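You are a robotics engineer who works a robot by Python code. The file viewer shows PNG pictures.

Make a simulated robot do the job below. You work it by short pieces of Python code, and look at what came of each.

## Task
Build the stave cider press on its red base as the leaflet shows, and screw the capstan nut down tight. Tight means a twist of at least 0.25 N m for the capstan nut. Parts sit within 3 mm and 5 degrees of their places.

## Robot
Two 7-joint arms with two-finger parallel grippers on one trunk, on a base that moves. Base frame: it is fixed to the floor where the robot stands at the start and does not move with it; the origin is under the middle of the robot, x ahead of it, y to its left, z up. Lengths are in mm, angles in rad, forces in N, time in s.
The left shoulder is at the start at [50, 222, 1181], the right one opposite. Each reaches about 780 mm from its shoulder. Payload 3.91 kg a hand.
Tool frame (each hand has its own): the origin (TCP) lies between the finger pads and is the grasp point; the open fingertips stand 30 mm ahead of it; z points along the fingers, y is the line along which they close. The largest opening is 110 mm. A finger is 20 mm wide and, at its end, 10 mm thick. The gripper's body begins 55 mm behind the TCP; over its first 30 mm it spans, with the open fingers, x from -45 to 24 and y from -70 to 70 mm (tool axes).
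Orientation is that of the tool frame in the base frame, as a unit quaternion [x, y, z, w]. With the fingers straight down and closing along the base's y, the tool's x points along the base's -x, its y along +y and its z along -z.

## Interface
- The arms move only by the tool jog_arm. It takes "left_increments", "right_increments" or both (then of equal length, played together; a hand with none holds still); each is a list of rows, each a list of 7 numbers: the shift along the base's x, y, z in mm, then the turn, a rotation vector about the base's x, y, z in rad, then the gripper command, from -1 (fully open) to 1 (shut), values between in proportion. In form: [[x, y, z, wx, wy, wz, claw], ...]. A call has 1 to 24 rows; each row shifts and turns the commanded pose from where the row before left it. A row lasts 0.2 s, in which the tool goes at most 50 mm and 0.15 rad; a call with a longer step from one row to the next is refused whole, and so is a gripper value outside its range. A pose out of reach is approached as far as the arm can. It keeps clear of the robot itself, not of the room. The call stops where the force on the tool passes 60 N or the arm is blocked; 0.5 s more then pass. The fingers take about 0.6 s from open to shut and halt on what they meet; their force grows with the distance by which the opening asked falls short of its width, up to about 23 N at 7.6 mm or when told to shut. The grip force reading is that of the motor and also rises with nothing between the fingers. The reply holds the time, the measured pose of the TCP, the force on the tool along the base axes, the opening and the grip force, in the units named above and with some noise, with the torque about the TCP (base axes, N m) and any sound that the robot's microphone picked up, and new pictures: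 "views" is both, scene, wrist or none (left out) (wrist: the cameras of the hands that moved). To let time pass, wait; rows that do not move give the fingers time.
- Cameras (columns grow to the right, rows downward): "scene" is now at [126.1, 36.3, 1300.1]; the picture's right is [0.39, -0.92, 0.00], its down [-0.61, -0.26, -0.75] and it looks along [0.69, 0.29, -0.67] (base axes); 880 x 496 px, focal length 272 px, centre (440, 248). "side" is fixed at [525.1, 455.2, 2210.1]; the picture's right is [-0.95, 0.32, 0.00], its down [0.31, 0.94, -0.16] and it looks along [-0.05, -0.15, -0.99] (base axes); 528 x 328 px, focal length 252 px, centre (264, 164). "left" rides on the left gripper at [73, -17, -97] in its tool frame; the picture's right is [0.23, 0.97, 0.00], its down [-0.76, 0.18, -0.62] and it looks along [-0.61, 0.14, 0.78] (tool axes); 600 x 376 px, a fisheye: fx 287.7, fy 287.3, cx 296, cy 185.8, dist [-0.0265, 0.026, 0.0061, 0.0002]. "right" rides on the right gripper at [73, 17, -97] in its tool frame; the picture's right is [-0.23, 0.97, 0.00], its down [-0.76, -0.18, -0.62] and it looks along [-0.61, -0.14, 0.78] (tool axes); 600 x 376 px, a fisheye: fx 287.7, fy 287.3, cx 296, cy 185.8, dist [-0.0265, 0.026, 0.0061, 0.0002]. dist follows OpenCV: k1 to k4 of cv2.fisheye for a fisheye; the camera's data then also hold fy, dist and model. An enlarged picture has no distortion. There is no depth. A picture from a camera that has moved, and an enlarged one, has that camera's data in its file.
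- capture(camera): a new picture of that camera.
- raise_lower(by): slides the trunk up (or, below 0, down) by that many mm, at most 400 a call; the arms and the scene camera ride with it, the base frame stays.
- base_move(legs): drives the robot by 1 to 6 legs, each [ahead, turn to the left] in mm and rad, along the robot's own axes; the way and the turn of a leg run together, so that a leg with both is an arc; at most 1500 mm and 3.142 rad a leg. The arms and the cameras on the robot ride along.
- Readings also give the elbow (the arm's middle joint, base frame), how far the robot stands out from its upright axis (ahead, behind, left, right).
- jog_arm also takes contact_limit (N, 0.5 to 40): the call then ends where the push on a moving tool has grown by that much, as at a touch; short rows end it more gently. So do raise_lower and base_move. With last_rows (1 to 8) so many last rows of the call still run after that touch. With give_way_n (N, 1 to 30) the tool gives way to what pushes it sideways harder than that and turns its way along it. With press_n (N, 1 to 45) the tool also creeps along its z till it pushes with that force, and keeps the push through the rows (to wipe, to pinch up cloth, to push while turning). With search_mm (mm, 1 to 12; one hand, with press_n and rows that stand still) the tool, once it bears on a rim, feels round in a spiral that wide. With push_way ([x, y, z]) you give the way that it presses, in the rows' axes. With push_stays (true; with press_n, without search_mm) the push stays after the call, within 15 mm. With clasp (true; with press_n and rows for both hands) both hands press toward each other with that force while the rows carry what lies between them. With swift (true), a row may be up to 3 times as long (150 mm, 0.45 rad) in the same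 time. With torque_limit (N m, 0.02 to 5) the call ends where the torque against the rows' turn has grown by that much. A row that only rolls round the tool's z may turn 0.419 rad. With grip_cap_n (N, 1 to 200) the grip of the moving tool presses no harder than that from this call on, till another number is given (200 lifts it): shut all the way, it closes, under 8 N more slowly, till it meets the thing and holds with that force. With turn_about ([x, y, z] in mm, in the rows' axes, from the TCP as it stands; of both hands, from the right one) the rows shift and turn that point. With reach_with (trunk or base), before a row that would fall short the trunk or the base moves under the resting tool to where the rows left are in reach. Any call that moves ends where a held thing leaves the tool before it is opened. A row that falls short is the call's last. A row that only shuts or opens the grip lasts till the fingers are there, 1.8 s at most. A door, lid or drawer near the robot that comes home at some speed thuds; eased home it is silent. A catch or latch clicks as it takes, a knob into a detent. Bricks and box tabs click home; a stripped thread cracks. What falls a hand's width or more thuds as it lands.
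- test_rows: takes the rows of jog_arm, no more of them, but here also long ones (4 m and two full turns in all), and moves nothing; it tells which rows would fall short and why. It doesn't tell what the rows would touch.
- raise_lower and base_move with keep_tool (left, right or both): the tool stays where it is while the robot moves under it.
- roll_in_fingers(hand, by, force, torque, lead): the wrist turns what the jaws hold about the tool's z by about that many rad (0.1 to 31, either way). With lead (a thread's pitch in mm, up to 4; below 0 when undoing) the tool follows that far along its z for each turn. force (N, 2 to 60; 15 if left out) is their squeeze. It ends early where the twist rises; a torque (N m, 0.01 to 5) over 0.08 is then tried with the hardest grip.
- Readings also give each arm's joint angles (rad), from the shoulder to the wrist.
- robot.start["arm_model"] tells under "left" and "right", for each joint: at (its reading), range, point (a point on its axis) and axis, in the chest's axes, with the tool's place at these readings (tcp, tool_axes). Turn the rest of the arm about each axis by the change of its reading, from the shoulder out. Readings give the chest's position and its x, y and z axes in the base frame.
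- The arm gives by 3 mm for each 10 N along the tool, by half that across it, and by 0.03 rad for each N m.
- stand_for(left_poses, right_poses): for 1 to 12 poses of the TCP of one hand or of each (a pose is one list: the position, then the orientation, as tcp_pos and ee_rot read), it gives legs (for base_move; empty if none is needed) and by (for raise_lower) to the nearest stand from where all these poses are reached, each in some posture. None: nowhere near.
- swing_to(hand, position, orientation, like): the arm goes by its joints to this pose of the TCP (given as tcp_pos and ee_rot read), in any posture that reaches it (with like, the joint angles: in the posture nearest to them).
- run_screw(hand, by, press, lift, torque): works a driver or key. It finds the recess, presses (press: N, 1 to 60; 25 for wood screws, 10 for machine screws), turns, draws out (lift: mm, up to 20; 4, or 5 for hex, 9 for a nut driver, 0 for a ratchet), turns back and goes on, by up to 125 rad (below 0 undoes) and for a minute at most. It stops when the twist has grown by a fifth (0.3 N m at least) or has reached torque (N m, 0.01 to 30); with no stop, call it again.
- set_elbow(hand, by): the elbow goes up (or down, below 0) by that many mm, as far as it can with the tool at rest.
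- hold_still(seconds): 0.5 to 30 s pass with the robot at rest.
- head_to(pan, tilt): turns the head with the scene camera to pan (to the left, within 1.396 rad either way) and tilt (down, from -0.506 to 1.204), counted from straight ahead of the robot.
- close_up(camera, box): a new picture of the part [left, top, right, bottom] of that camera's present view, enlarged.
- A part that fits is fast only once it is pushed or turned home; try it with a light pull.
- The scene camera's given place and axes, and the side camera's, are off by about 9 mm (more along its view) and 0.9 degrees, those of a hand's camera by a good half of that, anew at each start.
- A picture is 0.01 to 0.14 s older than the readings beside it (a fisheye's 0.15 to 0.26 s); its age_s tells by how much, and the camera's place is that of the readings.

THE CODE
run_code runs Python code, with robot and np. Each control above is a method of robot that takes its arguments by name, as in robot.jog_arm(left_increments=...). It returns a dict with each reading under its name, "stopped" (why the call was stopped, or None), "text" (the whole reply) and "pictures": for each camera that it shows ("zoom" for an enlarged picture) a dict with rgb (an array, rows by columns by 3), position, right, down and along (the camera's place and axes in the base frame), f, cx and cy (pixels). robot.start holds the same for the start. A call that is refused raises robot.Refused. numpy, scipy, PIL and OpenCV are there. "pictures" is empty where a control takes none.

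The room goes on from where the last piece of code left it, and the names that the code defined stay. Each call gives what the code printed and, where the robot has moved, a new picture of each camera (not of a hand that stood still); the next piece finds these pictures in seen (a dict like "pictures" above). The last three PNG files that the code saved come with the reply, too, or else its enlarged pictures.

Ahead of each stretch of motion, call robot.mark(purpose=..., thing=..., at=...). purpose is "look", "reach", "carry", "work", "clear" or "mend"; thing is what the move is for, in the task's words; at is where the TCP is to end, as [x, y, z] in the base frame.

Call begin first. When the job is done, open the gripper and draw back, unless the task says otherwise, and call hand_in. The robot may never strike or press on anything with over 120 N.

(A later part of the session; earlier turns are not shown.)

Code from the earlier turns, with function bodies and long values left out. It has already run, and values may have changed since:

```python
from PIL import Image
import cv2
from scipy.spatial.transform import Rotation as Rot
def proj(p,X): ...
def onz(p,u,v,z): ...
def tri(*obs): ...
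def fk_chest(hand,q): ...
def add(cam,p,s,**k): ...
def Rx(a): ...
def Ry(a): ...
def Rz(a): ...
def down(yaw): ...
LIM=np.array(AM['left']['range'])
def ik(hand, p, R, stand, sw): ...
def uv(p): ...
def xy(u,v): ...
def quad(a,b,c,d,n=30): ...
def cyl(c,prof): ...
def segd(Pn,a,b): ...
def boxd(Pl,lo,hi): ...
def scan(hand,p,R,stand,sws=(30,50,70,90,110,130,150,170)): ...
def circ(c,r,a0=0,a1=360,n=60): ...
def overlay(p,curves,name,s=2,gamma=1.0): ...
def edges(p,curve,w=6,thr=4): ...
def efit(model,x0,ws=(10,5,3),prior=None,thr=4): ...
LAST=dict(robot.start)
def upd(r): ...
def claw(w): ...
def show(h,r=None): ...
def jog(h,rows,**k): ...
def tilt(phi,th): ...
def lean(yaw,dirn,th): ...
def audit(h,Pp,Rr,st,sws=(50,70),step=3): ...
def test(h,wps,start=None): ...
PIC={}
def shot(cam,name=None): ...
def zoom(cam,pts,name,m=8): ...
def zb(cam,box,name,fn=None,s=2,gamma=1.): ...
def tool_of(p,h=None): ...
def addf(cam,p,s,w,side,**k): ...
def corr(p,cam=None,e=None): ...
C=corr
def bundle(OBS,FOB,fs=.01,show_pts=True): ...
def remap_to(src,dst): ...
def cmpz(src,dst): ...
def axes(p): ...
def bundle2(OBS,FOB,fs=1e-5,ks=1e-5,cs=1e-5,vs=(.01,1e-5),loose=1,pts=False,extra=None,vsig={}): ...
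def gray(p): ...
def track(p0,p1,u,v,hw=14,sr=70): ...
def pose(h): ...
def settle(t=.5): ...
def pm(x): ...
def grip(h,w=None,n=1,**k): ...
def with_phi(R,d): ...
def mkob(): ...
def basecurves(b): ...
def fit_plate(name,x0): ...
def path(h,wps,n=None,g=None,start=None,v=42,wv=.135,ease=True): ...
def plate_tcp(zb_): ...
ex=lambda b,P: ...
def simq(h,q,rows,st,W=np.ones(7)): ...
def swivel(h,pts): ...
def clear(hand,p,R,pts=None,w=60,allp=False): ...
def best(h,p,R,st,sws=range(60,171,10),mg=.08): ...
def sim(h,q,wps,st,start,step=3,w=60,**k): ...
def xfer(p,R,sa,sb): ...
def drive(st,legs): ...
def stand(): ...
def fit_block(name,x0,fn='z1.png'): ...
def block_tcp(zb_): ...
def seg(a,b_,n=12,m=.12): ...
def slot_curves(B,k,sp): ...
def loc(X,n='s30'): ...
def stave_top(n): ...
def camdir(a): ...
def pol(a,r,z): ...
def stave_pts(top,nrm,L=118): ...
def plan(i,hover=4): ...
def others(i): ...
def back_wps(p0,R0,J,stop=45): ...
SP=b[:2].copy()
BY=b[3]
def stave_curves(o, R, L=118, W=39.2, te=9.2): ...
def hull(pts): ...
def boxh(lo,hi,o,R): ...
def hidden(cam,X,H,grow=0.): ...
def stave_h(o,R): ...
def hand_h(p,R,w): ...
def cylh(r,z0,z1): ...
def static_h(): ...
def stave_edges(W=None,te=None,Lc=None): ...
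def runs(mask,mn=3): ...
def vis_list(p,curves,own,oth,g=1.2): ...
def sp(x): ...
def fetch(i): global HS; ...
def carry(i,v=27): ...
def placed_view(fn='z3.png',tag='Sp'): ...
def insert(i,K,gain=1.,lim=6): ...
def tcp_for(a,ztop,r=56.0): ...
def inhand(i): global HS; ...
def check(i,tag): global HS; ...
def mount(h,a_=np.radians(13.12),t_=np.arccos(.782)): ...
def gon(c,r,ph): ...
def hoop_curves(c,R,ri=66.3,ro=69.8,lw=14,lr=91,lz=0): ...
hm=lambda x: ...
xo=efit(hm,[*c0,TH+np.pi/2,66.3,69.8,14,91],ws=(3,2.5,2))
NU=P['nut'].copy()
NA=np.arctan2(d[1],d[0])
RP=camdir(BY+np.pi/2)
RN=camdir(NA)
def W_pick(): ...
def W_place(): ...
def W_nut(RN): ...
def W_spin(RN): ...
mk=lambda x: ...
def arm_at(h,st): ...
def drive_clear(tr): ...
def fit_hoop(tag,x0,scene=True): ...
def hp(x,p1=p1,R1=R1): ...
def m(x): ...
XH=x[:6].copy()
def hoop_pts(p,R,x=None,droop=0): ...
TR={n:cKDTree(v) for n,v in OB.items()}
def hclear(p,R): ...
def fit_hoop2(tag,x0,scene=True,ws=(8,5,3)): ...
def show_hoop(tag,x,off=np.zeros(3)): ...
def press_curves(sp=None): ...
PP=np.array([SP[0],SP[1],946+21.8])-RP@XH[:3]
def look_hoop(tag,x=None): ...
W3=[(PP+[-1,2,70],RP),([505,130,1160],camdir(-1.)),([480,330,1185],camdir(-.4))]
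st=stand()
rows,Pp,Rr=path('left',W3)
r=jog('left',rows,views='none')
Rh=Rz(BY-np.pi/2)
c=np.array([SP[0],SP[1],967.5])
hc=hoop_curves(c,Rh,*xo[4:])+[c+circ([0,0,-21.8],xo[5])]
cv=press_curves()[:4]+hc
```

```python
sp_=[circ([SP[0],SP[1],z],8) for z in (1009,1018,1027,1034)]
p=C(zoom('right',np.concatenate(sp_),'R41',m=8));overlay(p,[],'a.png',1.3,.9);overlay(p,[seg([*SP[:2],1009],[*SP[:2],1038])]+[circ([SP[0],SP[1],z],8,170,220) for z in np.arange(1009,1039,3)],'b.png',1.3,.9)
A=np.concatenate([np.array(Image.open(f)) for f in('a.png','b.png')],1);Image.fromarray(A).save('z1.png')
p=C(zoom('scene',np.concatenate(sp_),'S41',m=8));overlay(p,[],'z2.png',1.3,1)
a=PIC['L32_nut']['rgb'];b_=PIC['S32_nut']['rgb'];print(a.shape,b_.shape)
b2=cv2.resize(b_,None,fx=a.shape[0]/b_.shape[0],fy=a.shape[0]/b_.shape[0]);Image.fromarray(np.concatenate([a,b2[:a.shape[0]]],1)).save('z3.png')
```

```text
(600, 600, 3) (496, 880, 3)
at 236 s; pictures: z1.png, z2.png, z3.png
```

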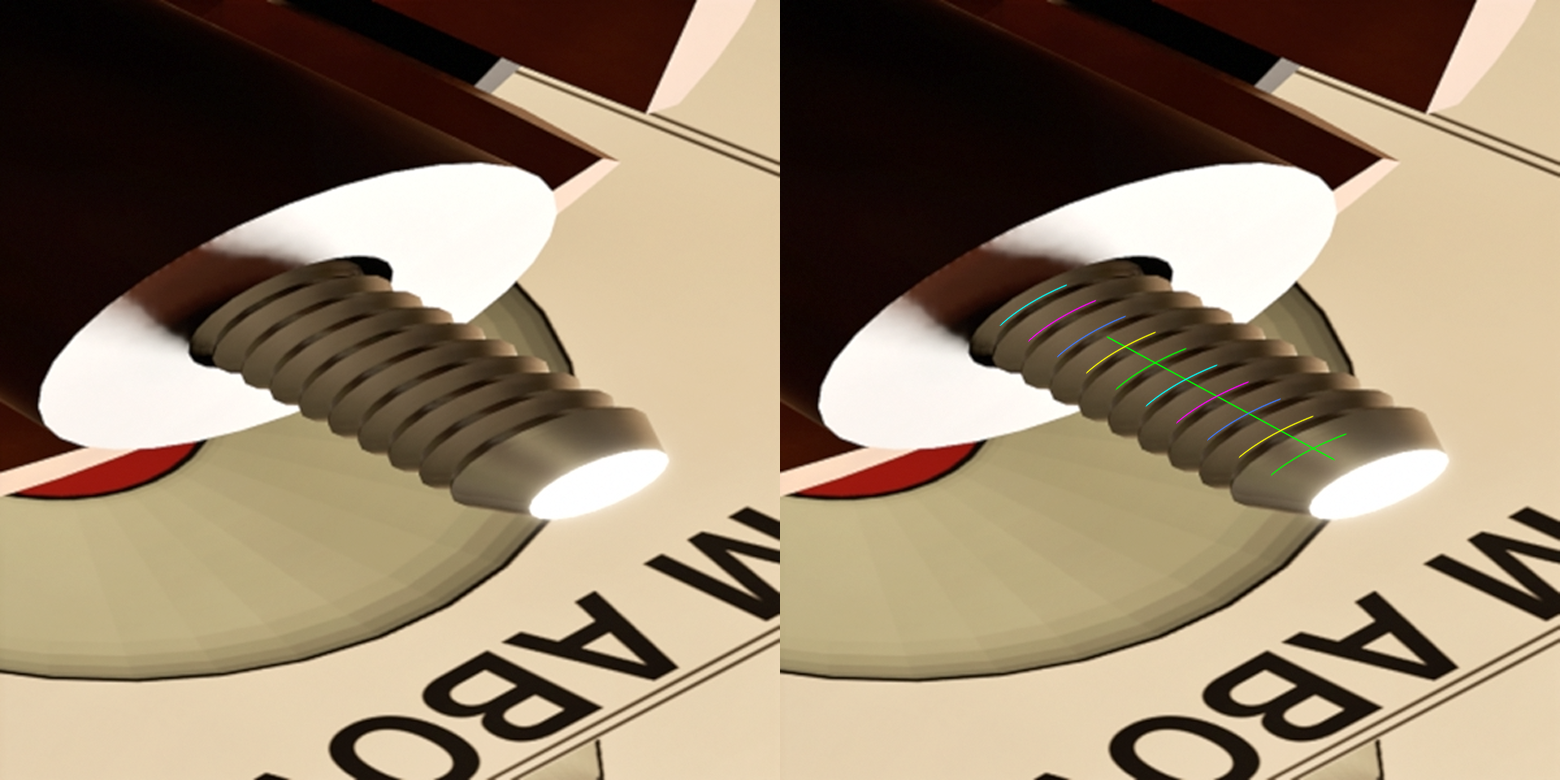

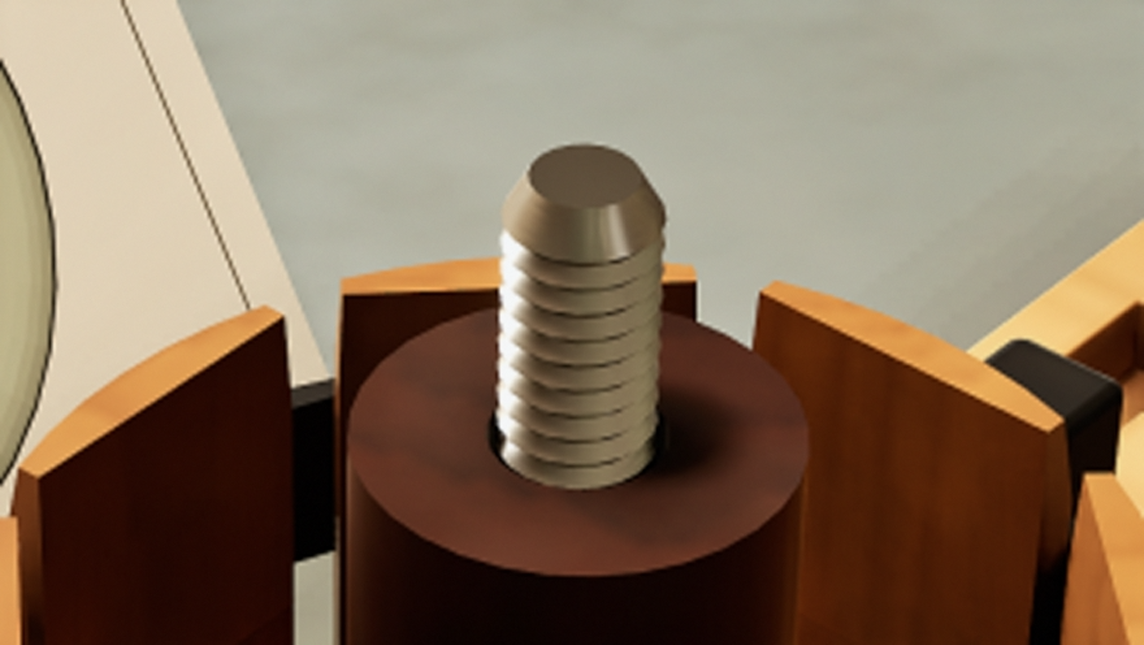

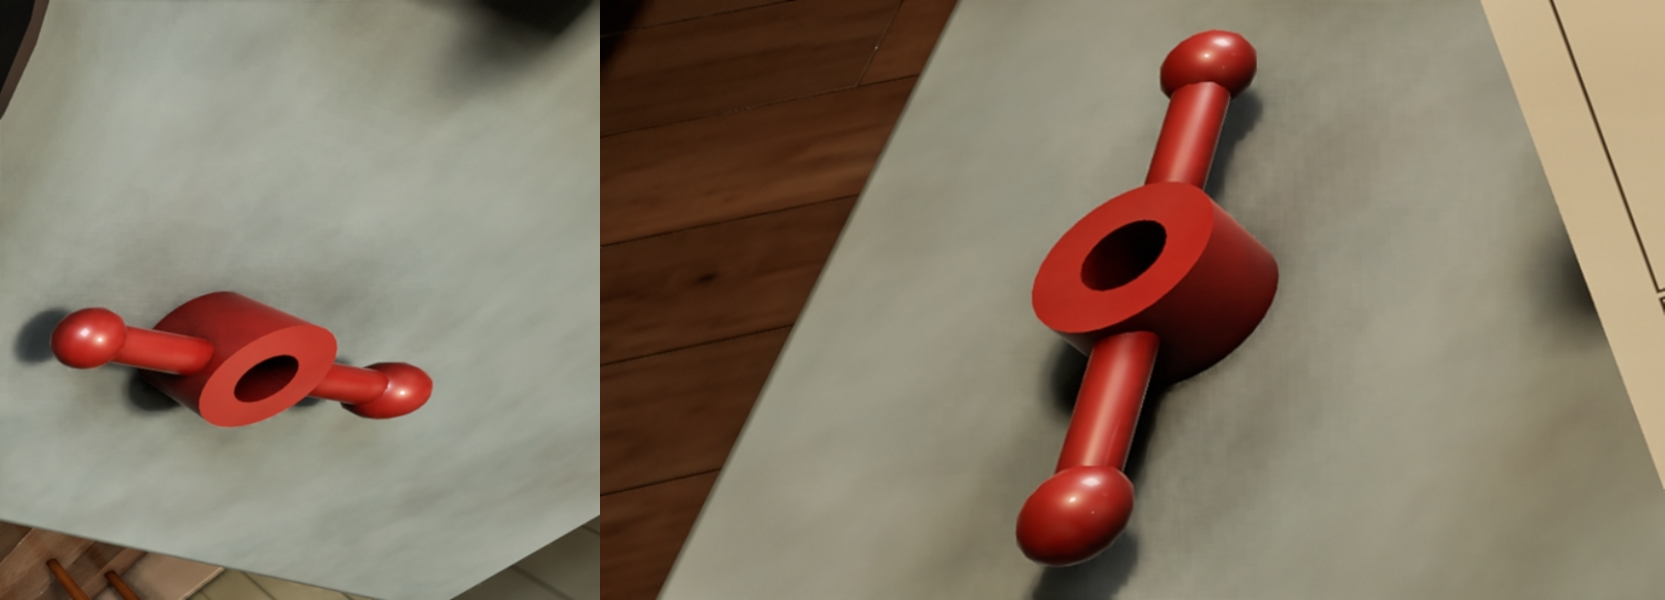

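```python
st=stand();p0,R0=pose('left');print(LIM.T)
GN=NU+[0,0,7]
for hd in(-0.717,-0.55,-0.4,-0.25,-0.1):
    s2=(st[0],st[1],hd,st[3]);s=xfer(p0,R0,st,s2);print(hd,s[0].round())
    W=([([440,570,1190],camdir(.1))] if hd<-.3 else [])+[([370,745,1135],RN),(NU+[0,0,70],RN),(GN,RN)]
    q,e=sim('left',LAST['left_joint angles'],W,s2,s,step=0,w=56);print(q.round(2))
```

```text
[[-1.152 -0.401 -2.566  0.035 -2.862 -2.007 -3.002]
 [ 2.967  2.566  2.566  2.513  2.862  2.007  3.002]]
-0.717 [ 485.  329. 1184.]
 rows 20 min clear (25, 'leaf', 'fing') leaf-arm 75 margin j1 0.00 err 447.9 sw 78
[ 2.97  1.58 -2.43  2.5  -1.11  1.98  2.15]
-0.55 [ 478.  402. 1184.]
 rows 18 min clear (10, 'leaf', 'fing') leaf-arm 87 margin j1 0.00 err 392.7 sw 78
[ 2.97  1.61 -2.55  2.35 -1.29  1.99  1.79]
-0.4 [ 462.  465. 1184.]
 rows 17 min clear (49, 'leaf', 'fing') leaf-arm 119 margin j1 0.00 err 337.1 sw 70
[ 2.97  1.66 -2.57  1.62 -1.64  2.    0.83]
-0.25 [ 437.  525. 1184.]
 rows 15 min clear (36, 'lock', 'body') leaf-arm 134 margin j6 0.00 err 0.0 sw 108
[ 1.67  2.01 -2.24  1.97 -1.86  1.06  0.73]
-0.1 [ 403.  581. 1184.]
 rows 14 min clear (36, 'lock', 'body') leaf-arm 134 margin j6 0.03 err 0.0 sw 108
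[ 1.83  1.74 -2.39  1.92 -1.83  1.06  0.79]
at 236 s; pictures: none, as the robot has not moved
```

```python
robot.mark(purpose='reach',thing='capstan nut',at=[float(v) for v in GN])
r=upd(robot.base_move(legs=[[0,round(-0.1-stand()[2],3)]]));print(r['stopped'],stand());show('left',r)
def nut_curves(c,R,ro=18,ri=8.5,H=29,L=56.3,dz=9):
    L_=[circ([0,0,0],ro),circ([0,0,0],ri),circ([0,0,-H],ro),seg([-L,0,-dz],[L,0,-dz])]
    return [np.array(c)+x@R.T for x in L_]
cv=nut_curves(NU,Rz(NA))
p=C(zoom('scene',np.concatenate(cv),'S42',m=10));overlay(p,cv,'z1.png',1.4,.8)
p=C(zoom('side',np.concatenate(cv),'T42',m=25));overlay(p,cv,'z2.png',1.6,.8)
W4=[([375,735,1125],RN),(NU+[0,0,150],RN),(NU+[0,0,55],RN)]
q,e=sim('left',LAST['left_joint angles'],W4,stand(),pose('left'),step=1,w=56)
```

```text
None (48.5, 326.8, -0.10177818605990029, 1234.6)
left t 238.2 stop None p [ 402.691  579.22  1183.927] z [-0.004 -0.007 -1.   ] yaw -2.9232 F [0.5, 0.1, -0.5] T [0.05, 0.03, 0.0] w 55.6 gf 0.1
    q [2.117, 1.251, -1.662, 2.142, -1.182, 1.831, 1.255] elbow [246.3, 807.4, 1296.6] chest [48.5, 326.8, 1234.6]
   0 [ 400.  589. 1183.] [ 2.12  1.28 -1.66  2.14 -1.19  1.85  1.23] sw 85 ez 1287 (48, 'leaf', 'fing') err 0.0
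   1 [ 396.  615. 1181.] [ 2.13  1.37 -1.66  2.14 -1.22  1.88  1.18] sw 82 ez 1275 (48, 'leaf', 'fing') err 0.0
   2 [ 391.  652. 1173.] [ 2.13  1.48 -1.67  2.13 -1.27  1.93  1.1 ] sw 79 ez 1257 (48, 'leaf', 'fing') err 0.0
   3 [ 384.  692. 1157.] [ 2.11  1.61 -1.69  2.12 -1.35  1.94  1.  ] sw 76 ez 1237 (60, 'leaf', 'fing') err 0.0
   4 [ 377.  722. 1136.] [ 2.09  1.7  -1.71  2.1  -1.43  1.93  0.93] sw 75 ez 1222 (85, 'leaf', 'fing') err 0.0
   5 [ 371.  743. 1112.] [ 2.06  1.78 -1.74  2.1  -1.5   1.89  0.86] sw 76 ez 1211 (100, 'leaf', 'body') err 0.0
   6 [ 363.  761. 1073.] [ 2.01  1.86 -1.82  2.1  -1.59  1.79  0.77] sw 79 ez 1202 (98, 'leaf', 'body') err 0.0
   7 [ 359.  770. 1029.] [ 1.96  1.91 -1.92  2.09 -1.67  1.65  0.73] sw 83 ez 1198 (92, 'lock', 'fing') err 0.0
   8 [359. 771. 988.] [ 1.92  1.9  -2.03  2.07 -1.73  1.51  0.73] sw 89 ez 1199 (66, 'lock', 'fing') err 0.0
   9 [359. 771. 954.] [ 1.89  1.88 -2.13  2.04 -1.78  1.38  0.73] sw 94 ez 1202 (57, 'lock', 'fing') err 0.0
   10 [359. 771. 933.] [ 1.87  1.85 -2.2   2.01 -1.8   1.3   0.74] sw 97 ez 1204 (54, 'lock', 'fing') err 0.0
   11 [359. 771. 924.] [ 1.86  1.84 -2.23  2.   -1.81  1.27  0.75] sw 99 ez 1205 (53, 'lock', 'fing') err 0.0
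 rows 12 min clear (48, 'leaf', 'fing') leaf-arm 134 margin j6 0.06 err 0.0 sw 99
at 238 s; pictures: scene, right, left, side, z1.png, z2.png
```

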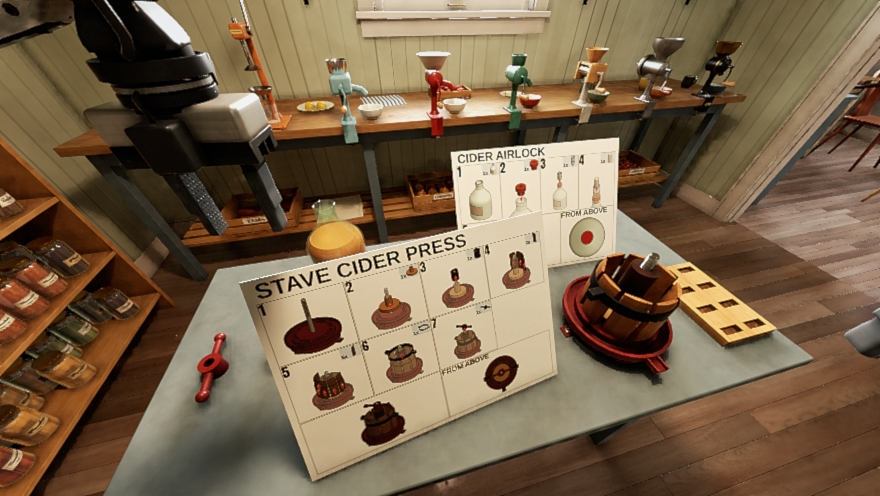

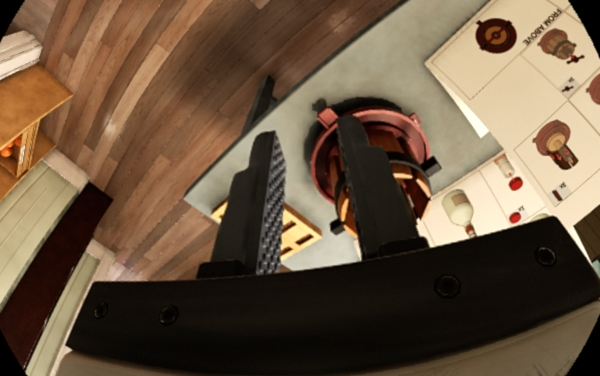

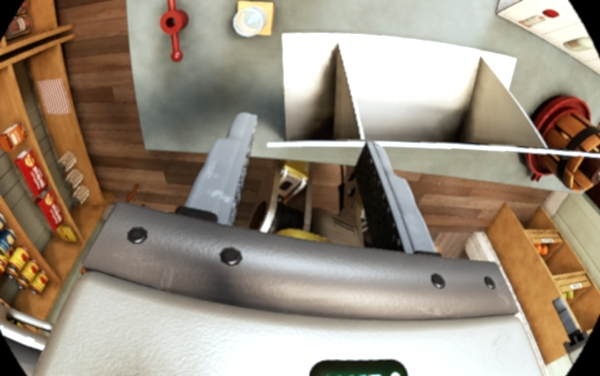

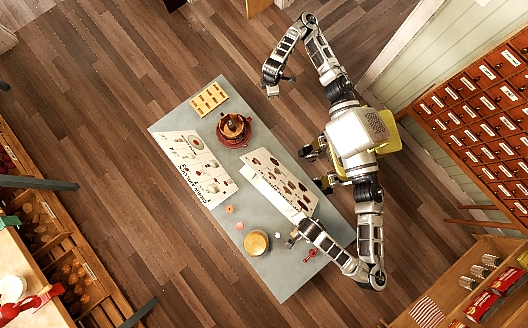

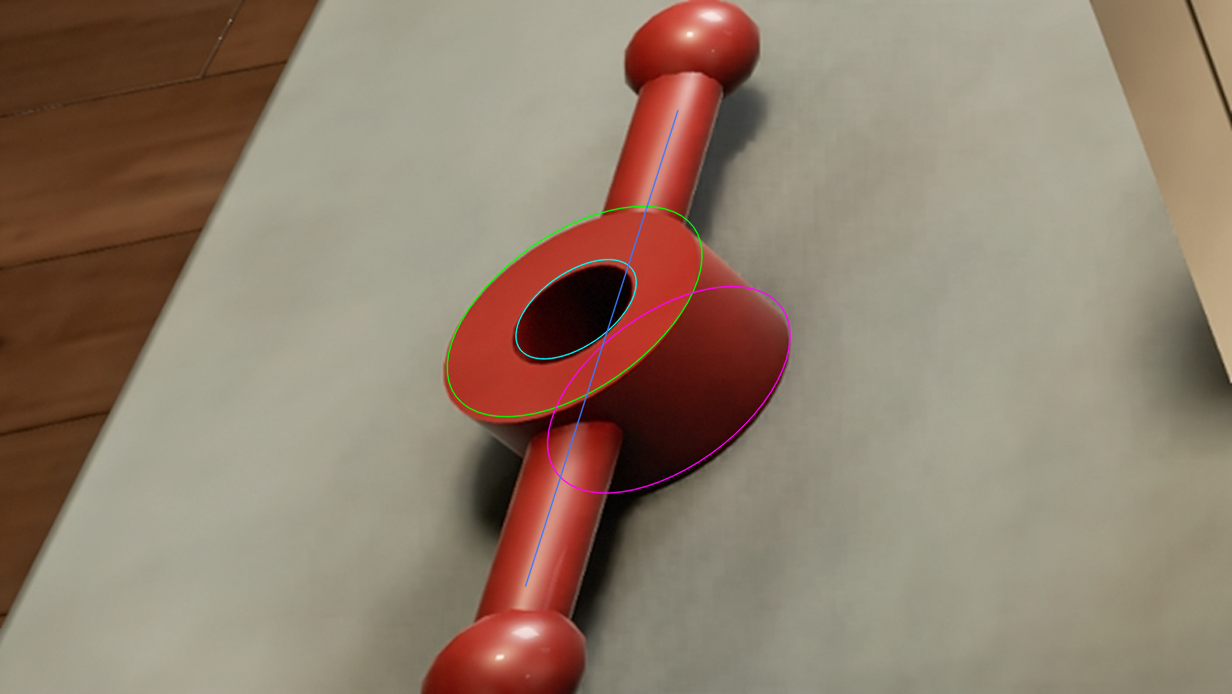

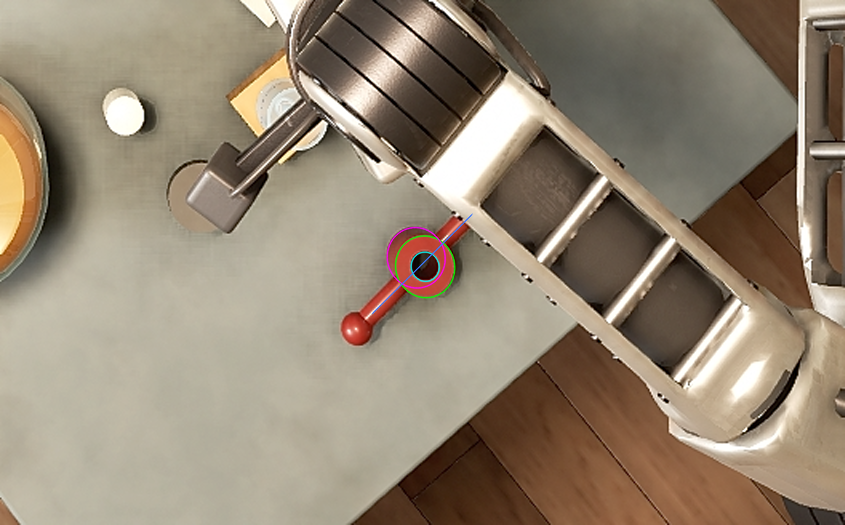

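```python
W4=[([375,735,1125],RN),(NU+[0,0,150],RN),(NU+[0,0,45],RN)]
rows,Pp,Rr=path('left',W4);r=jog('left',rows,views='none');settle(.5)
cv=nut_curves(NU,Rz(NA));big=np.concatenate(cv+[circ(NU-[0,0,9],68)])
ph=C(zoom('left',big,'L43',m=6))
def m(x): return [(ph,circ(x[:3],x[3])),(ph,circ(x[:3],x[4]))]
xn=efit(m,[*NU,18,8.3],ws=(12,6,3),thr=2,prior=lambda x:np.tile([(x[2]-NU[2])/.3/4],16))
overlay(ph,nut_curves(xn[:3],Rz(NA),xn[3],xn[4],L=70),'z1.png',1.6,.8)
print(pose('left')[0])
```

```text
left t 241.2 stop None p [358.949 771.641 917.426] z [-0.001  0.004 -1.   ] yaw -2.7147 F [0.8, 0.7, 0.1] T [0.02, 0.02, 0.04] w 55.6 gf 0.1
    q [1.74, 1.808, -2.164, 1.986, -1.794, 1.199, 0.761] elbow [101.2, 840.6, 1214.4] chest [48.6, 327.0, 1234.6]
     {"left joints allow a turn about the tool's z of": [3.665, -2.269]}
  mean F [0.16, -0.14, -0.08] [-0.06, 0.17, 0.17]
  fit n 136 med 0.22 x [358.103 769.494 869.858  18.197   8.48 ]
[358.482 771.563 917.257]
at 242 s; pictures: scene, left, side, z1.png
```

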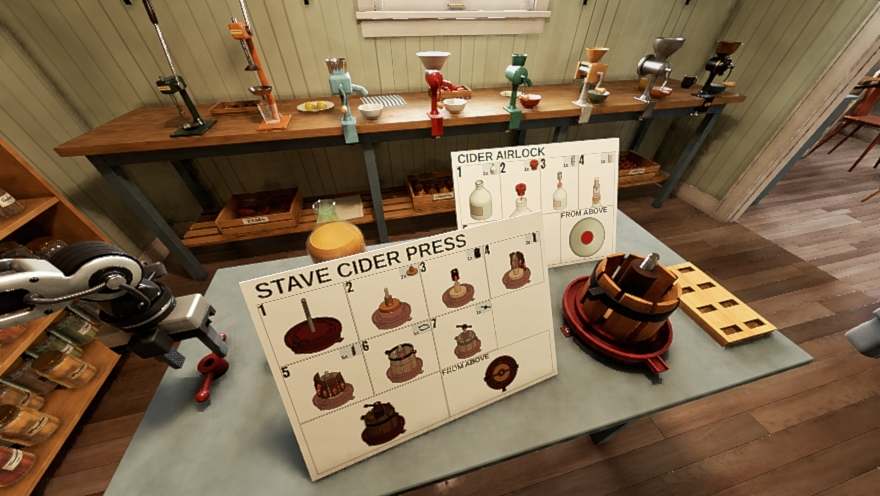

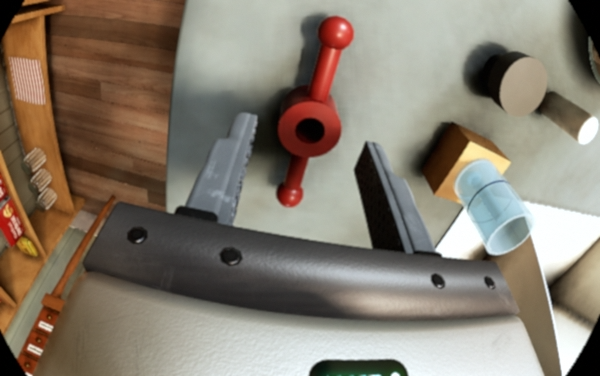

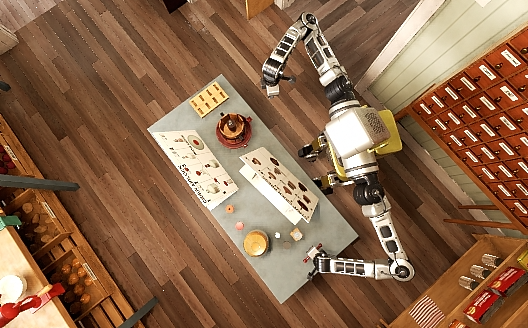

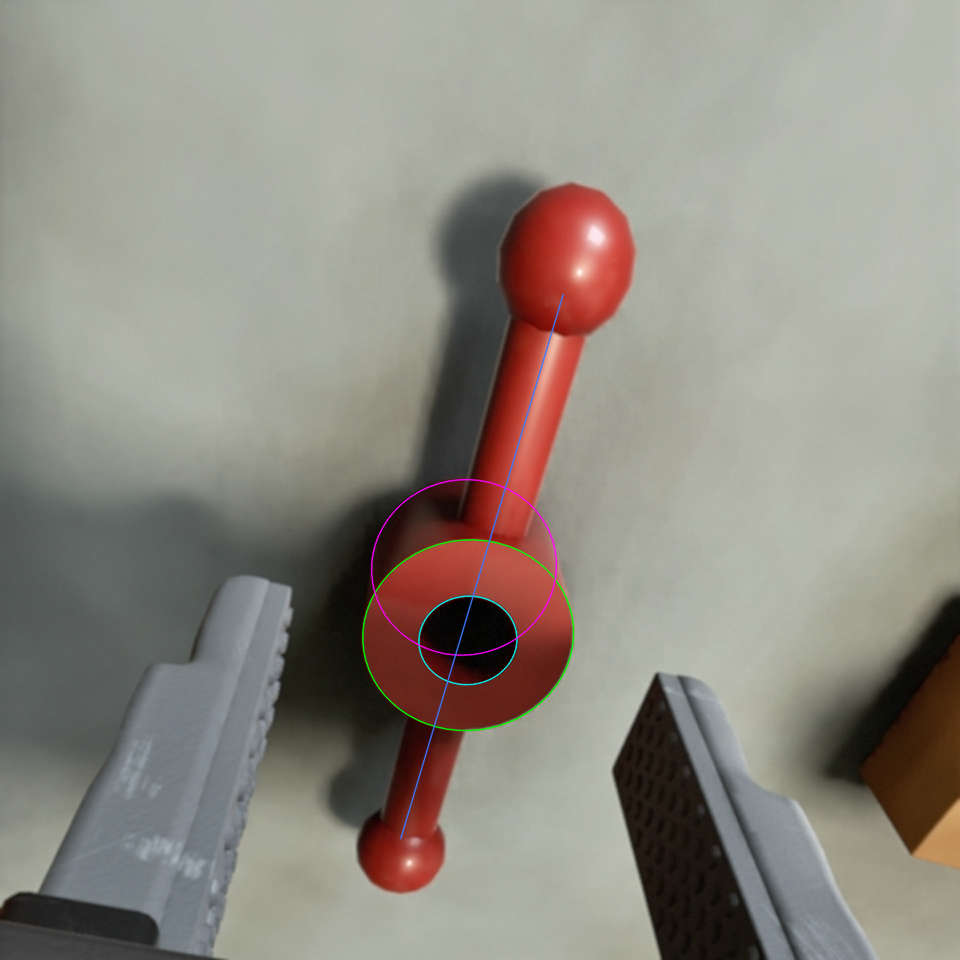

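```python
ps=C(PIC['S42']);pl=C(PIC['L32_nut'])
def m(x):
    c=x[:3];b0=np.array([x[0],x[1],x[2]-x[5]])
    return [(ph,circ(c,x[3])),(ph,circ(c,x[4])),(ph,circ(b0,x[3],35,95,20)),(ph,circ(b0,x[3],-60,-35,10)),
            (ps,circ(c+x[6:9],x[3])),(ps,circ(c+x[6:9],x[4])),(ps,circ(b0+x[6:9],x[3],-130,-45,30)),(pl,circ(c+x[9:12],x[3])),(pl,circ(c+x[9:12],x[4]))]
xn2=efit(m,[*xn,29,1,1,0,1.8,1.5,0],ws=(8,5,3),thr=1.5,prior=lambda x:np.tile(np.r_[(x[2]-x[5]-841)/1,x[6:12]/1.2]/4,16))
overlay(ph,nut_curves(xn2[:3],Rz(NA),*xn2[3:6],L=78),'z1.png',1.6,.8);overlay(ps,nut_curves(xn2[:3]+xn2[6:9],Rz(NA),*xn2[3:6],L=78),'z2.png',1.3,.8)
```

```text
fit n 532 med 0.19 x [358.701 770.052 871.418  17.994   8.408  29.812  -0.004  -0.047  -0.585   0.21   -0.223  -1.006]
at 242 s; pictures: z1.png, z2.png
```

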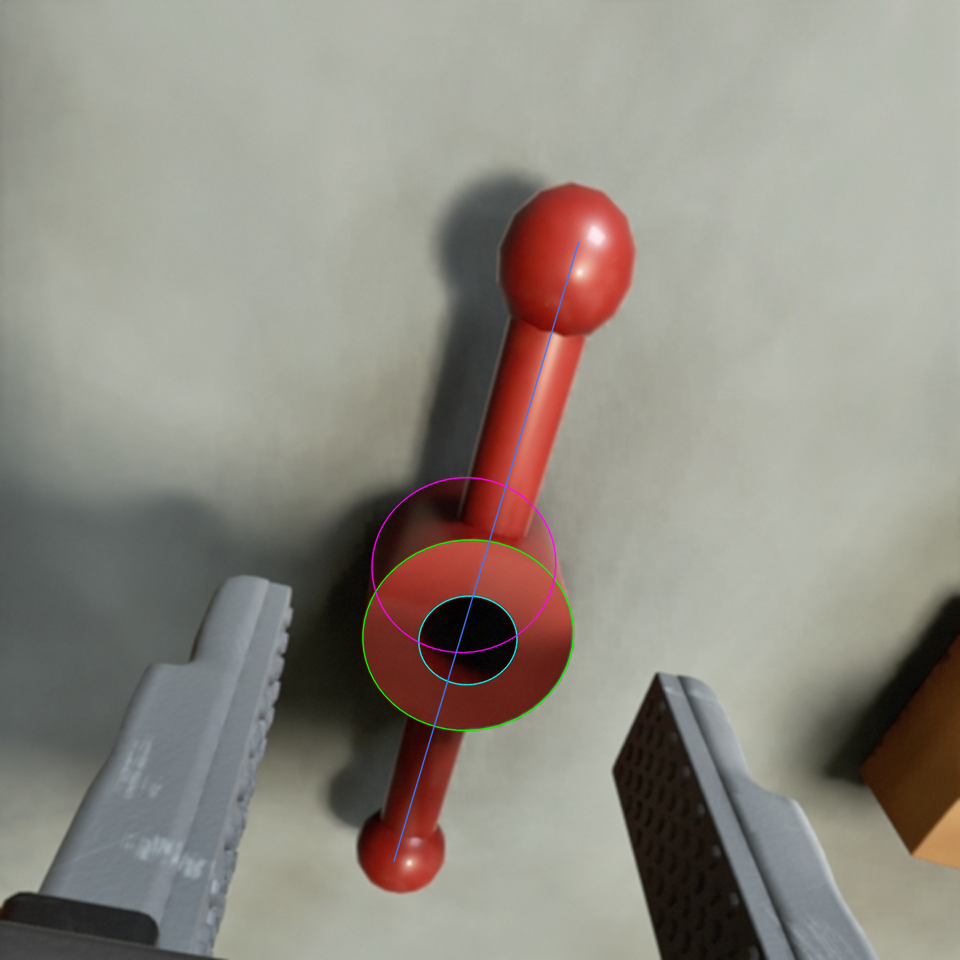

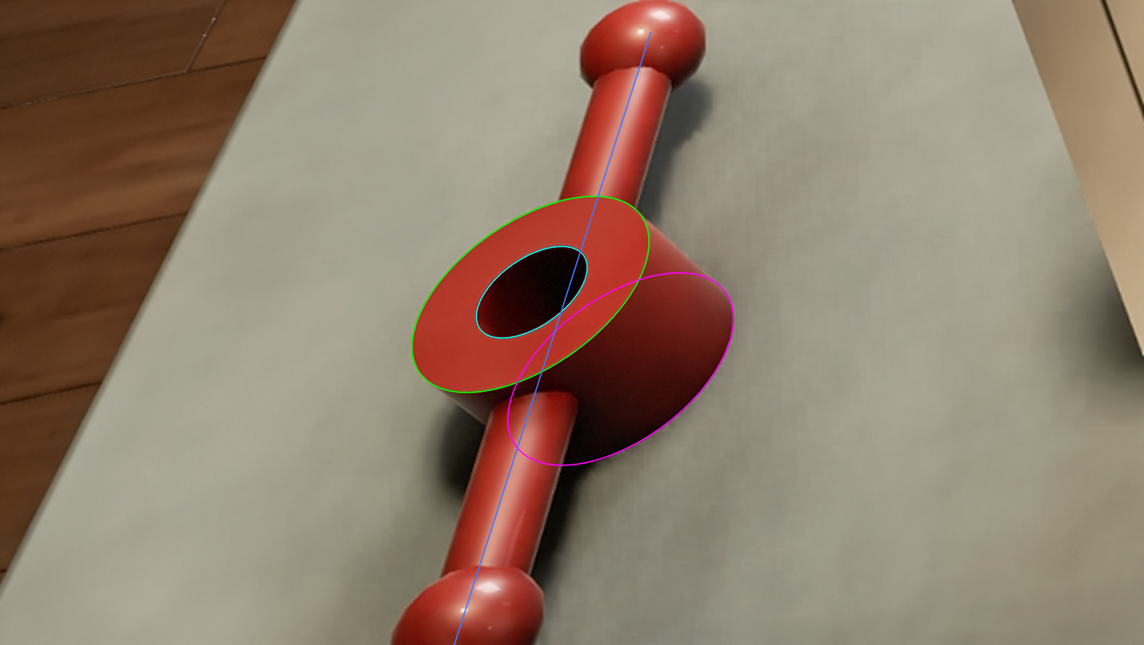

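```python
NU=xn2[:3].copy();GN=NU+[0,0,6]
robot.mark(purpose='reach',thing='capstan nut',at=[float(v) for v in GN])
rows,Pp,Rr=path('left',[(GN,RN)],n=4);r=jog('left',rows,views='none')
p1,R1=pose('left');print(R1.T@(NU-p1))
if np.abs((R1.T@(NU-p1))[:2]).max()<1.6 and not r['stopped']:
    r=grip('left',None,views='none');settle(.5)
def fit_nut(tag,x0,ws=(10,5,3)):
    p1,R1=pose('left')
    def hp(x): return p1+R1@x[:3],R1@np.diag([-1,1,-1])
    c,R=hp(np.array(x0));ph=C(zoom('left',np.concatenate(nut_curves(c,R,L=88)+[circ(c,40)]),'L'+tag,m=6))
    def m(x):
        c,R=hp(x);return [(ph,c+circ([0,0,0],18)@R.T),(ph,c+circ([0,0,0],8.4)@R.T)]
    x=efit(m,x0,ws=ws,thr=1.5);c,R=hp(x);overlay(ph,nut_curves(c,R,18,8.4,30,L=76),'z1.png',1.6,.8);print('centre',c);return x
XN=fit_nut('44',[0,0,6.])
```

```text
left t 243.0 stop None p [358.69  770.177 874.858] z [ 0.    -0.002 -1.   ] yaw -2.7152 F [0.3, -0.1, -0.1] T [0.02, -0.01, 0.03] w 55.6 gf 0.1
    q [1.513, 1.705, -2.124, 1.92, -1.796, 0.995, 0.805] elbow [128.2, 842.5, 1225.7] chest [50.2, 326.1, 1235.5]
     {"left joints allow a turn about the tool's z of": [3.665, -2.094]}
[-0.04   0.113  3.441]
left t 243.9 stop None p [358.976 770.122 874.946] z [ 0.    -0.001 -1.   ] yaw -2.7152 F [0.1, 0.9, 0.6] T [0.01, 0.02, 0.03] w 34.0 gf 23.2
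    q [1.513, 1.705, -2.126, 1.92, -1.796, 0.997, 0.806] elbow [128.2, 842.5, 1225.7] chest [50.3, 326.1, 1235.6]
     {'left_mean force': [-0.09, -0.15, 0.03], 'right_mean force': [0.05, -0.12, -0.24], "left joints allow a turn about the tool's z of": [3.665, -2.094]}
  mean F [0.44, 0.17, 0.03] [-0.26, 0.05, 0.45]
  fit n 118 med 0.29 x [0.043 0.133 5.909]
centre [359.076 770.016 869.033]
at 244 s; pictures: scene, left, side, z1.png
```

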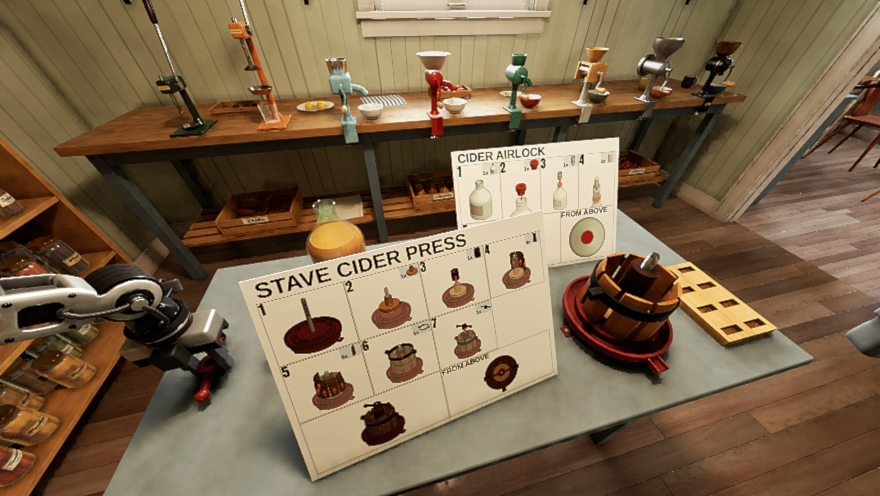

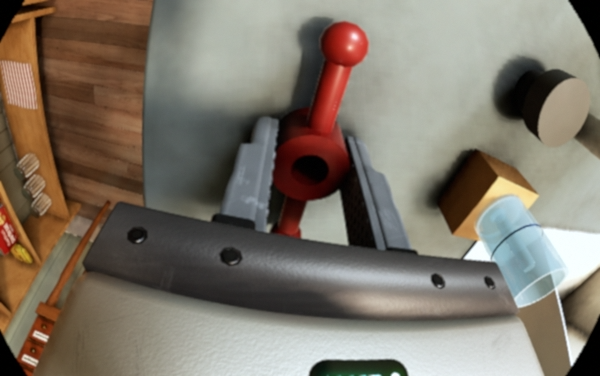

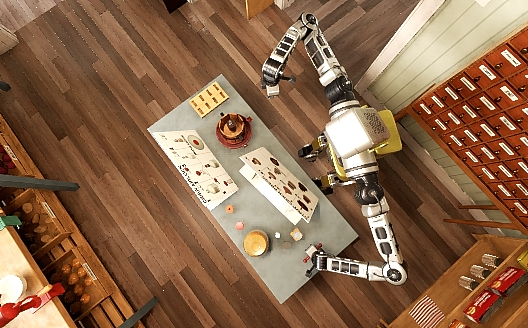

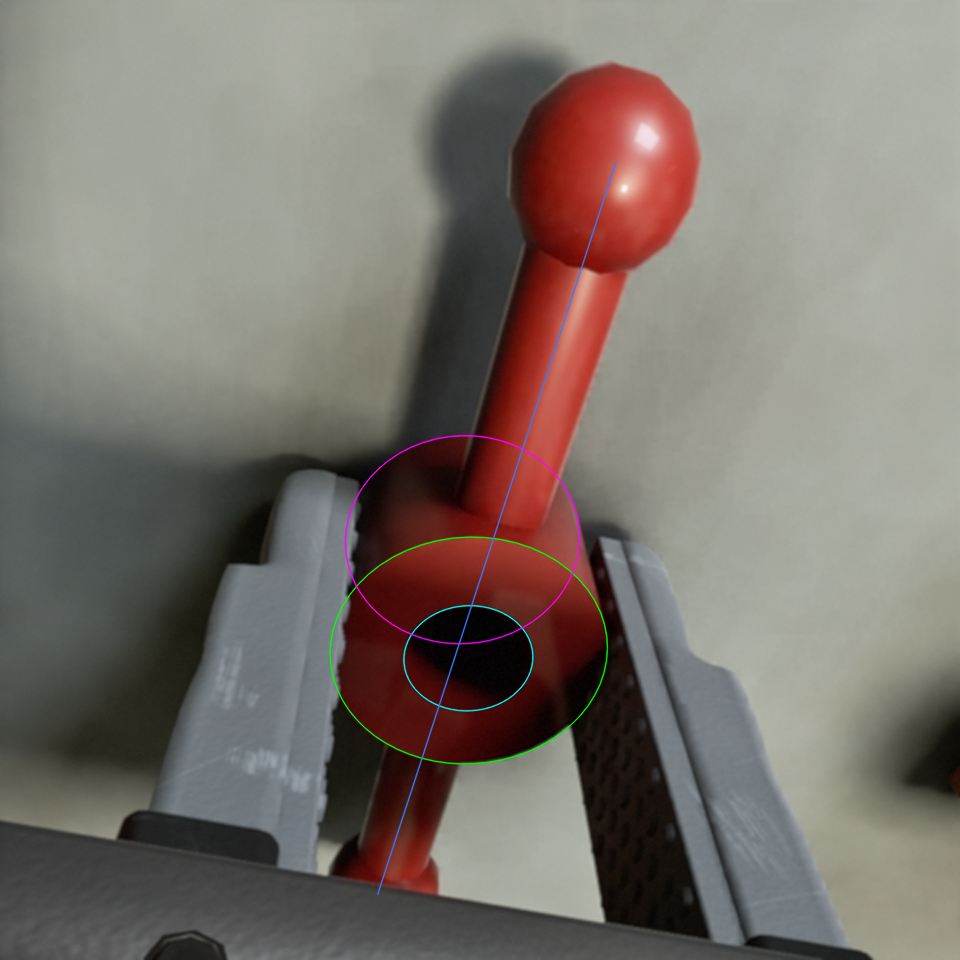

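```python
def nut_pts(p,R):
    c=p+R@XN;return np.r_[c+seg([-86,0,9],[86,0,9])@R.T,c+circ([0,0,20],8)@R.T]
def nclear(p,R): return min((round(t.query(nut_pts(p,R))[0].min()-10),n) for n,t in TR.items())
W5=[(GN+[0,0,110],RN),([375,745,1120],RN),([450,590,1185],camdir(.6))]
q,e=sim('left',LAST['left_joint angles'],W5,stand(),pose('left'),step=2,w=36,v=34)
rows,Pp,Rr=path('left',W5,v=34);print([nclear(p,R) for p,R in zip(Pp,Rr)]);test('left',W5)
st=stand();s2=(st[0],st[1],-.72,st[3]);s=xfer(*e,st,s2)
for hd in np.linspace(st[2],-.72,5): pr=xfer(*e,st,(st[0],st[1],hd,st[3]));print(pr[0].round(),nclear(*pr),clear('left',*pr,w=36))
A0=1.35;TOPN=np.array([SP[0],SP[1],1038+36+8])
W6=[([548,70,1165],camdir(1.1)),(TOPN+[0,0,30],camdir(A0)),(TOPN,camdir(A0))]
q2,e2=sim('left',q,W6,s2,s,step=2,w=36,v=34)
rows,Pp,Rr=path('left',W6,v=34,start=s);print([nclear(p,R) for p,R in zip(Pp,Rr)])
for a in np.arange(A0,A0-6.3,-.5):
    p=np.array([SP[0],SP[1],1045]);print(round(a,2),clear('left',p,camdir(a),w=56),nclear(p,camdir(a)))
```

```text
0 [358. 769. 883.] [ 1.52  1.72 -2.11  1.93 -1.79  1.02  0.8 ] sw 112 ez 1227 (36, 'lock', 'body') err 0.0
   2 [358. 769. 927.] [ 1.57  1.8  -2.    2.01 -1.76  1.19  0.77] sw 104 ez 1227 (62, 'lock', 'fing') err 0.0
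   4 [358. 769. 993.] [ 1.65  1.88 -1.82  2.08 -1.68  1.43  0.74] sw 94 ez 1225 (76, 'lock', 'fing') err 0.0
   6 [ 364.  761. 1066.] [ 1.74  1.86 -1.63  2.1  -1.56  1.68  0.77] sw 85 ez 1224 (97, 'leaf', 'body') err 0.0
   8 [ 375.  743. 1122.] [ 1.81  1.76 -1.5   2.08 -1.46  1.86  0.86] sw 78 ez 1228 (107, 'leaf', 'body') err 0.0
   10 [ 393.  708. 1156.] [ 1.85  1.61 -1.44  2.06 -1.38  1.93  1.07] sw 76 ez 1240 (87, 'leaf', 'fing') err 0.0
   12 [ 423.  646. 1180.] [ 1.87  1.38 -1.42  2.02 -1.31  1.94  1.34] sw 78 ez 1260 (79, 'leaf', 'fing') err 0.0
   14 [ 446.  597. 1186.] [ 1.87  1.21 -1.43  1.97 -1.3   1.91  1.51] sw 81 ez 1275 (77, 'leaf', 'fing') err 0.0
   15 [ 449.  589. 1186.] [ 1.87  1.18 -1.43  1.96 -1.3   1.9   1.54] sw 81 ez 1277 (77, 'leaf', 'fing') err 0.0
 rows 16 min clear (36, 'lock', 'body') leaf-arm 133 margin j6 0.06 err 0.0 sw 81
[(77, 'lock'), (77, 'lock'), (80, 'lock'), (83, 'lock'), (87, 'lock'), (95, 'lock'), (110, 'lock'), (132, 'lock'), (138, 'leaf'), (125, 'leaf'), (108, 'leaf'), (87, 'leaf'), (65, 'leaf'), (51, 'leaf'), (53, 'leaf'), (54, 'leaf'), (55, 'leaf')]
test: every row is in reach
[ 450.  590. 1185.] (55, 'leaf') (76, 'leaf', 'fing')
[ 486.  525. 1185.] (55, 'leaf') (80, 'leaf', 'fing')
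[ 511.  456. 1185.] (54, 'leaf') (68, 'leaf', 'fing')
[ 526.  383. 1185.] (55, 'leaf') (54, 'leaf', 'fing')
[ 529.  309. 1185.] (44, 'leaf') (50, 'leaf', 'fing')
   0 [ 528.  302. 1186.] [ 1.87  1.16 -1.44  1.95 -1.3   1.9   1.57] sw 82 ez 1278 (51, 'leaf', 'fing') err 0.0
   2 [ 531.  262. 1186.] [ 1.86  1.03 -1.46  1.86 -1.32  1.87  1.77] sw 84 ez 1287 (51, 'leaf', 'fing') err 0.0
   4 [ 535.  205. 1184.] [ 1.85  0.84 -1.5   1.69 -1.34  1.83  2.03] sw 87 ez 1296 (52, 'leaf', 'fing') err 0.0
   6 [ 539.  151. 1179.] [ 1.84  0.67 -1.53  1.51 -1.37  1.79  2.27] sw 89 ez 1302 (67, 'leaf', 'fing') err 0.0
   8 [ 544.  101. 1172.] [ 1.83  0.5  -1.56  1.3  -1.39  1.76  2.47] sw 91 ez 1304 (104, 'leaf', 'fing') err 0.0
   10 [ 549.   51. 1157.] [ 1.8   0.32 -1.59  1.04 -1.41  1.72  2.63] sw 93 ez 1300 (126, 'leaf', 'upper') err 0.0
   12 [ 553.   21. 1106.] [ 1.71  0.21 -1.63  0.89 -1.45  1.63  2.74] sw 95 ez 1275 (115, 'leaf', 'upper') err 0.0
   14 [ 553.   21. 1083.] [ 1.67  0.22 -1.64  0.91 -1.46  1.59  2.75] sw 95 ez 1264 (104, 'leaf', 'upper') err 0.0
 rows 15 min clear (50, 'leaf', 'fing') leaf-arm 95 margin j6 0.11 err 0.0 sw 95
[(44, 'leaf'), (44, 'leaf'), (44, 'leaf'), (44, 'leaf'), (44, 'leaf'), (46, 'leaf'), (55, 'leaf'), (61, 'leaf'), (67, 'leaf'), (77, 'leaf'), (90, 'leaf'), (106, 'leaf'), (121, 'leaf'), (120, 'leaf'), (117, 'leaf'), (117, 'leaf')]
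1.35 (91, 'leaf', 'cam') (113, 'leaf')
0.85 (102, 'leaf', 'cam') (139, 'leaf')
0.35 (120, 'leaf', 'body') (160, 'leaf')
-0.15 (121, 'leaf', 'body') (153, 'leaf')
-0.65 (127, 'leaf', 'body') (124, 'leaf')
-1.15 (132, 'leaf', 'back') (106, 'leaf')
-1.65 (141, 'leaf', 'back') (109, 'leaf')
-2.15 (127, 'leaf', 'back') (131, 'leaf')
-2.65 (121, 'leaf', 'body') (160, 'leaf')
-3.15 (123, 'leaf', 'body') (160, 'leaf')
-3.65 (123, 'leaf', 'body') (132, 'leaf')
-4.15 (121, 'leaf', 'cam') (110, 'leaf')
-4.65 (94, 'leaf', 'cam') (106, 'leaf')
at 244 s; pictures: scene, side
```

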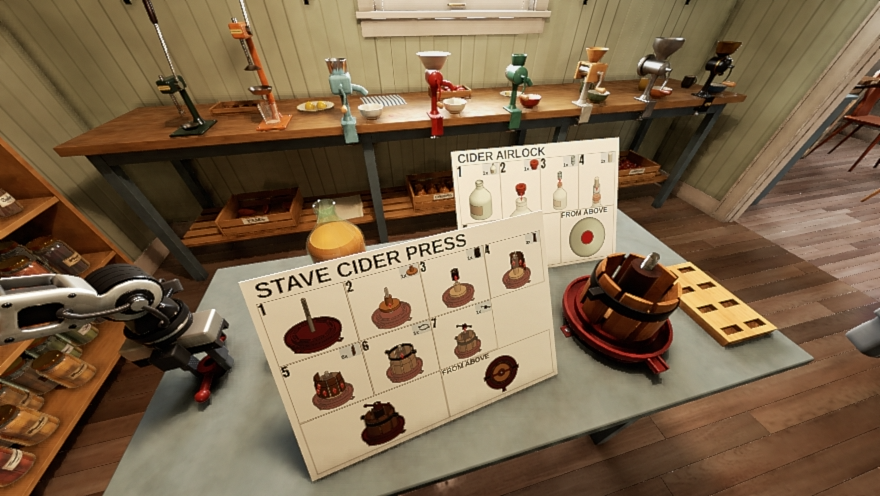

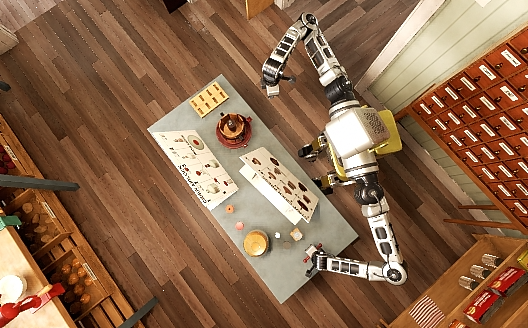

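```python
robot.mark(purpose='carry',thing='capstan nut',at=[float(SP[0]),float(SP[1]),1068.])
r=jog('left',[[0,0,d,0,0,0,1] for d in (1.5,4,8,10,7)],views='none');settle(.5)
x=fit_nut('45',XN)
```

```text
left t 245.7 stop None p [358.887 769.583 907.005] z [ 0.    -0.003 -1.   ] yaw -2.715 F [-0.1, 0.2, -2.7] T [0.0, -0.03, -0.02] w 34.0 gf 23.1
    q [1.538, 1.766, -2.035, 1.974, -1.772, 1.114, 0.78] elbow [110.0, 839.4, 1226.4] chest [50.4, 326.3, 1235.6]
     {"left joints allow a turn about the tool's z of": [3.665, -2.094]}
  mean F [0.54, -0.12, -2.45] [-0.01, -0.38, 0.08]
  fit n 119 med 0.3 x [-0.012  0.176  6.029]
centre [359.134 769.432 901.073]
at 246 s; pictures: scene, left, side, z1.png
```

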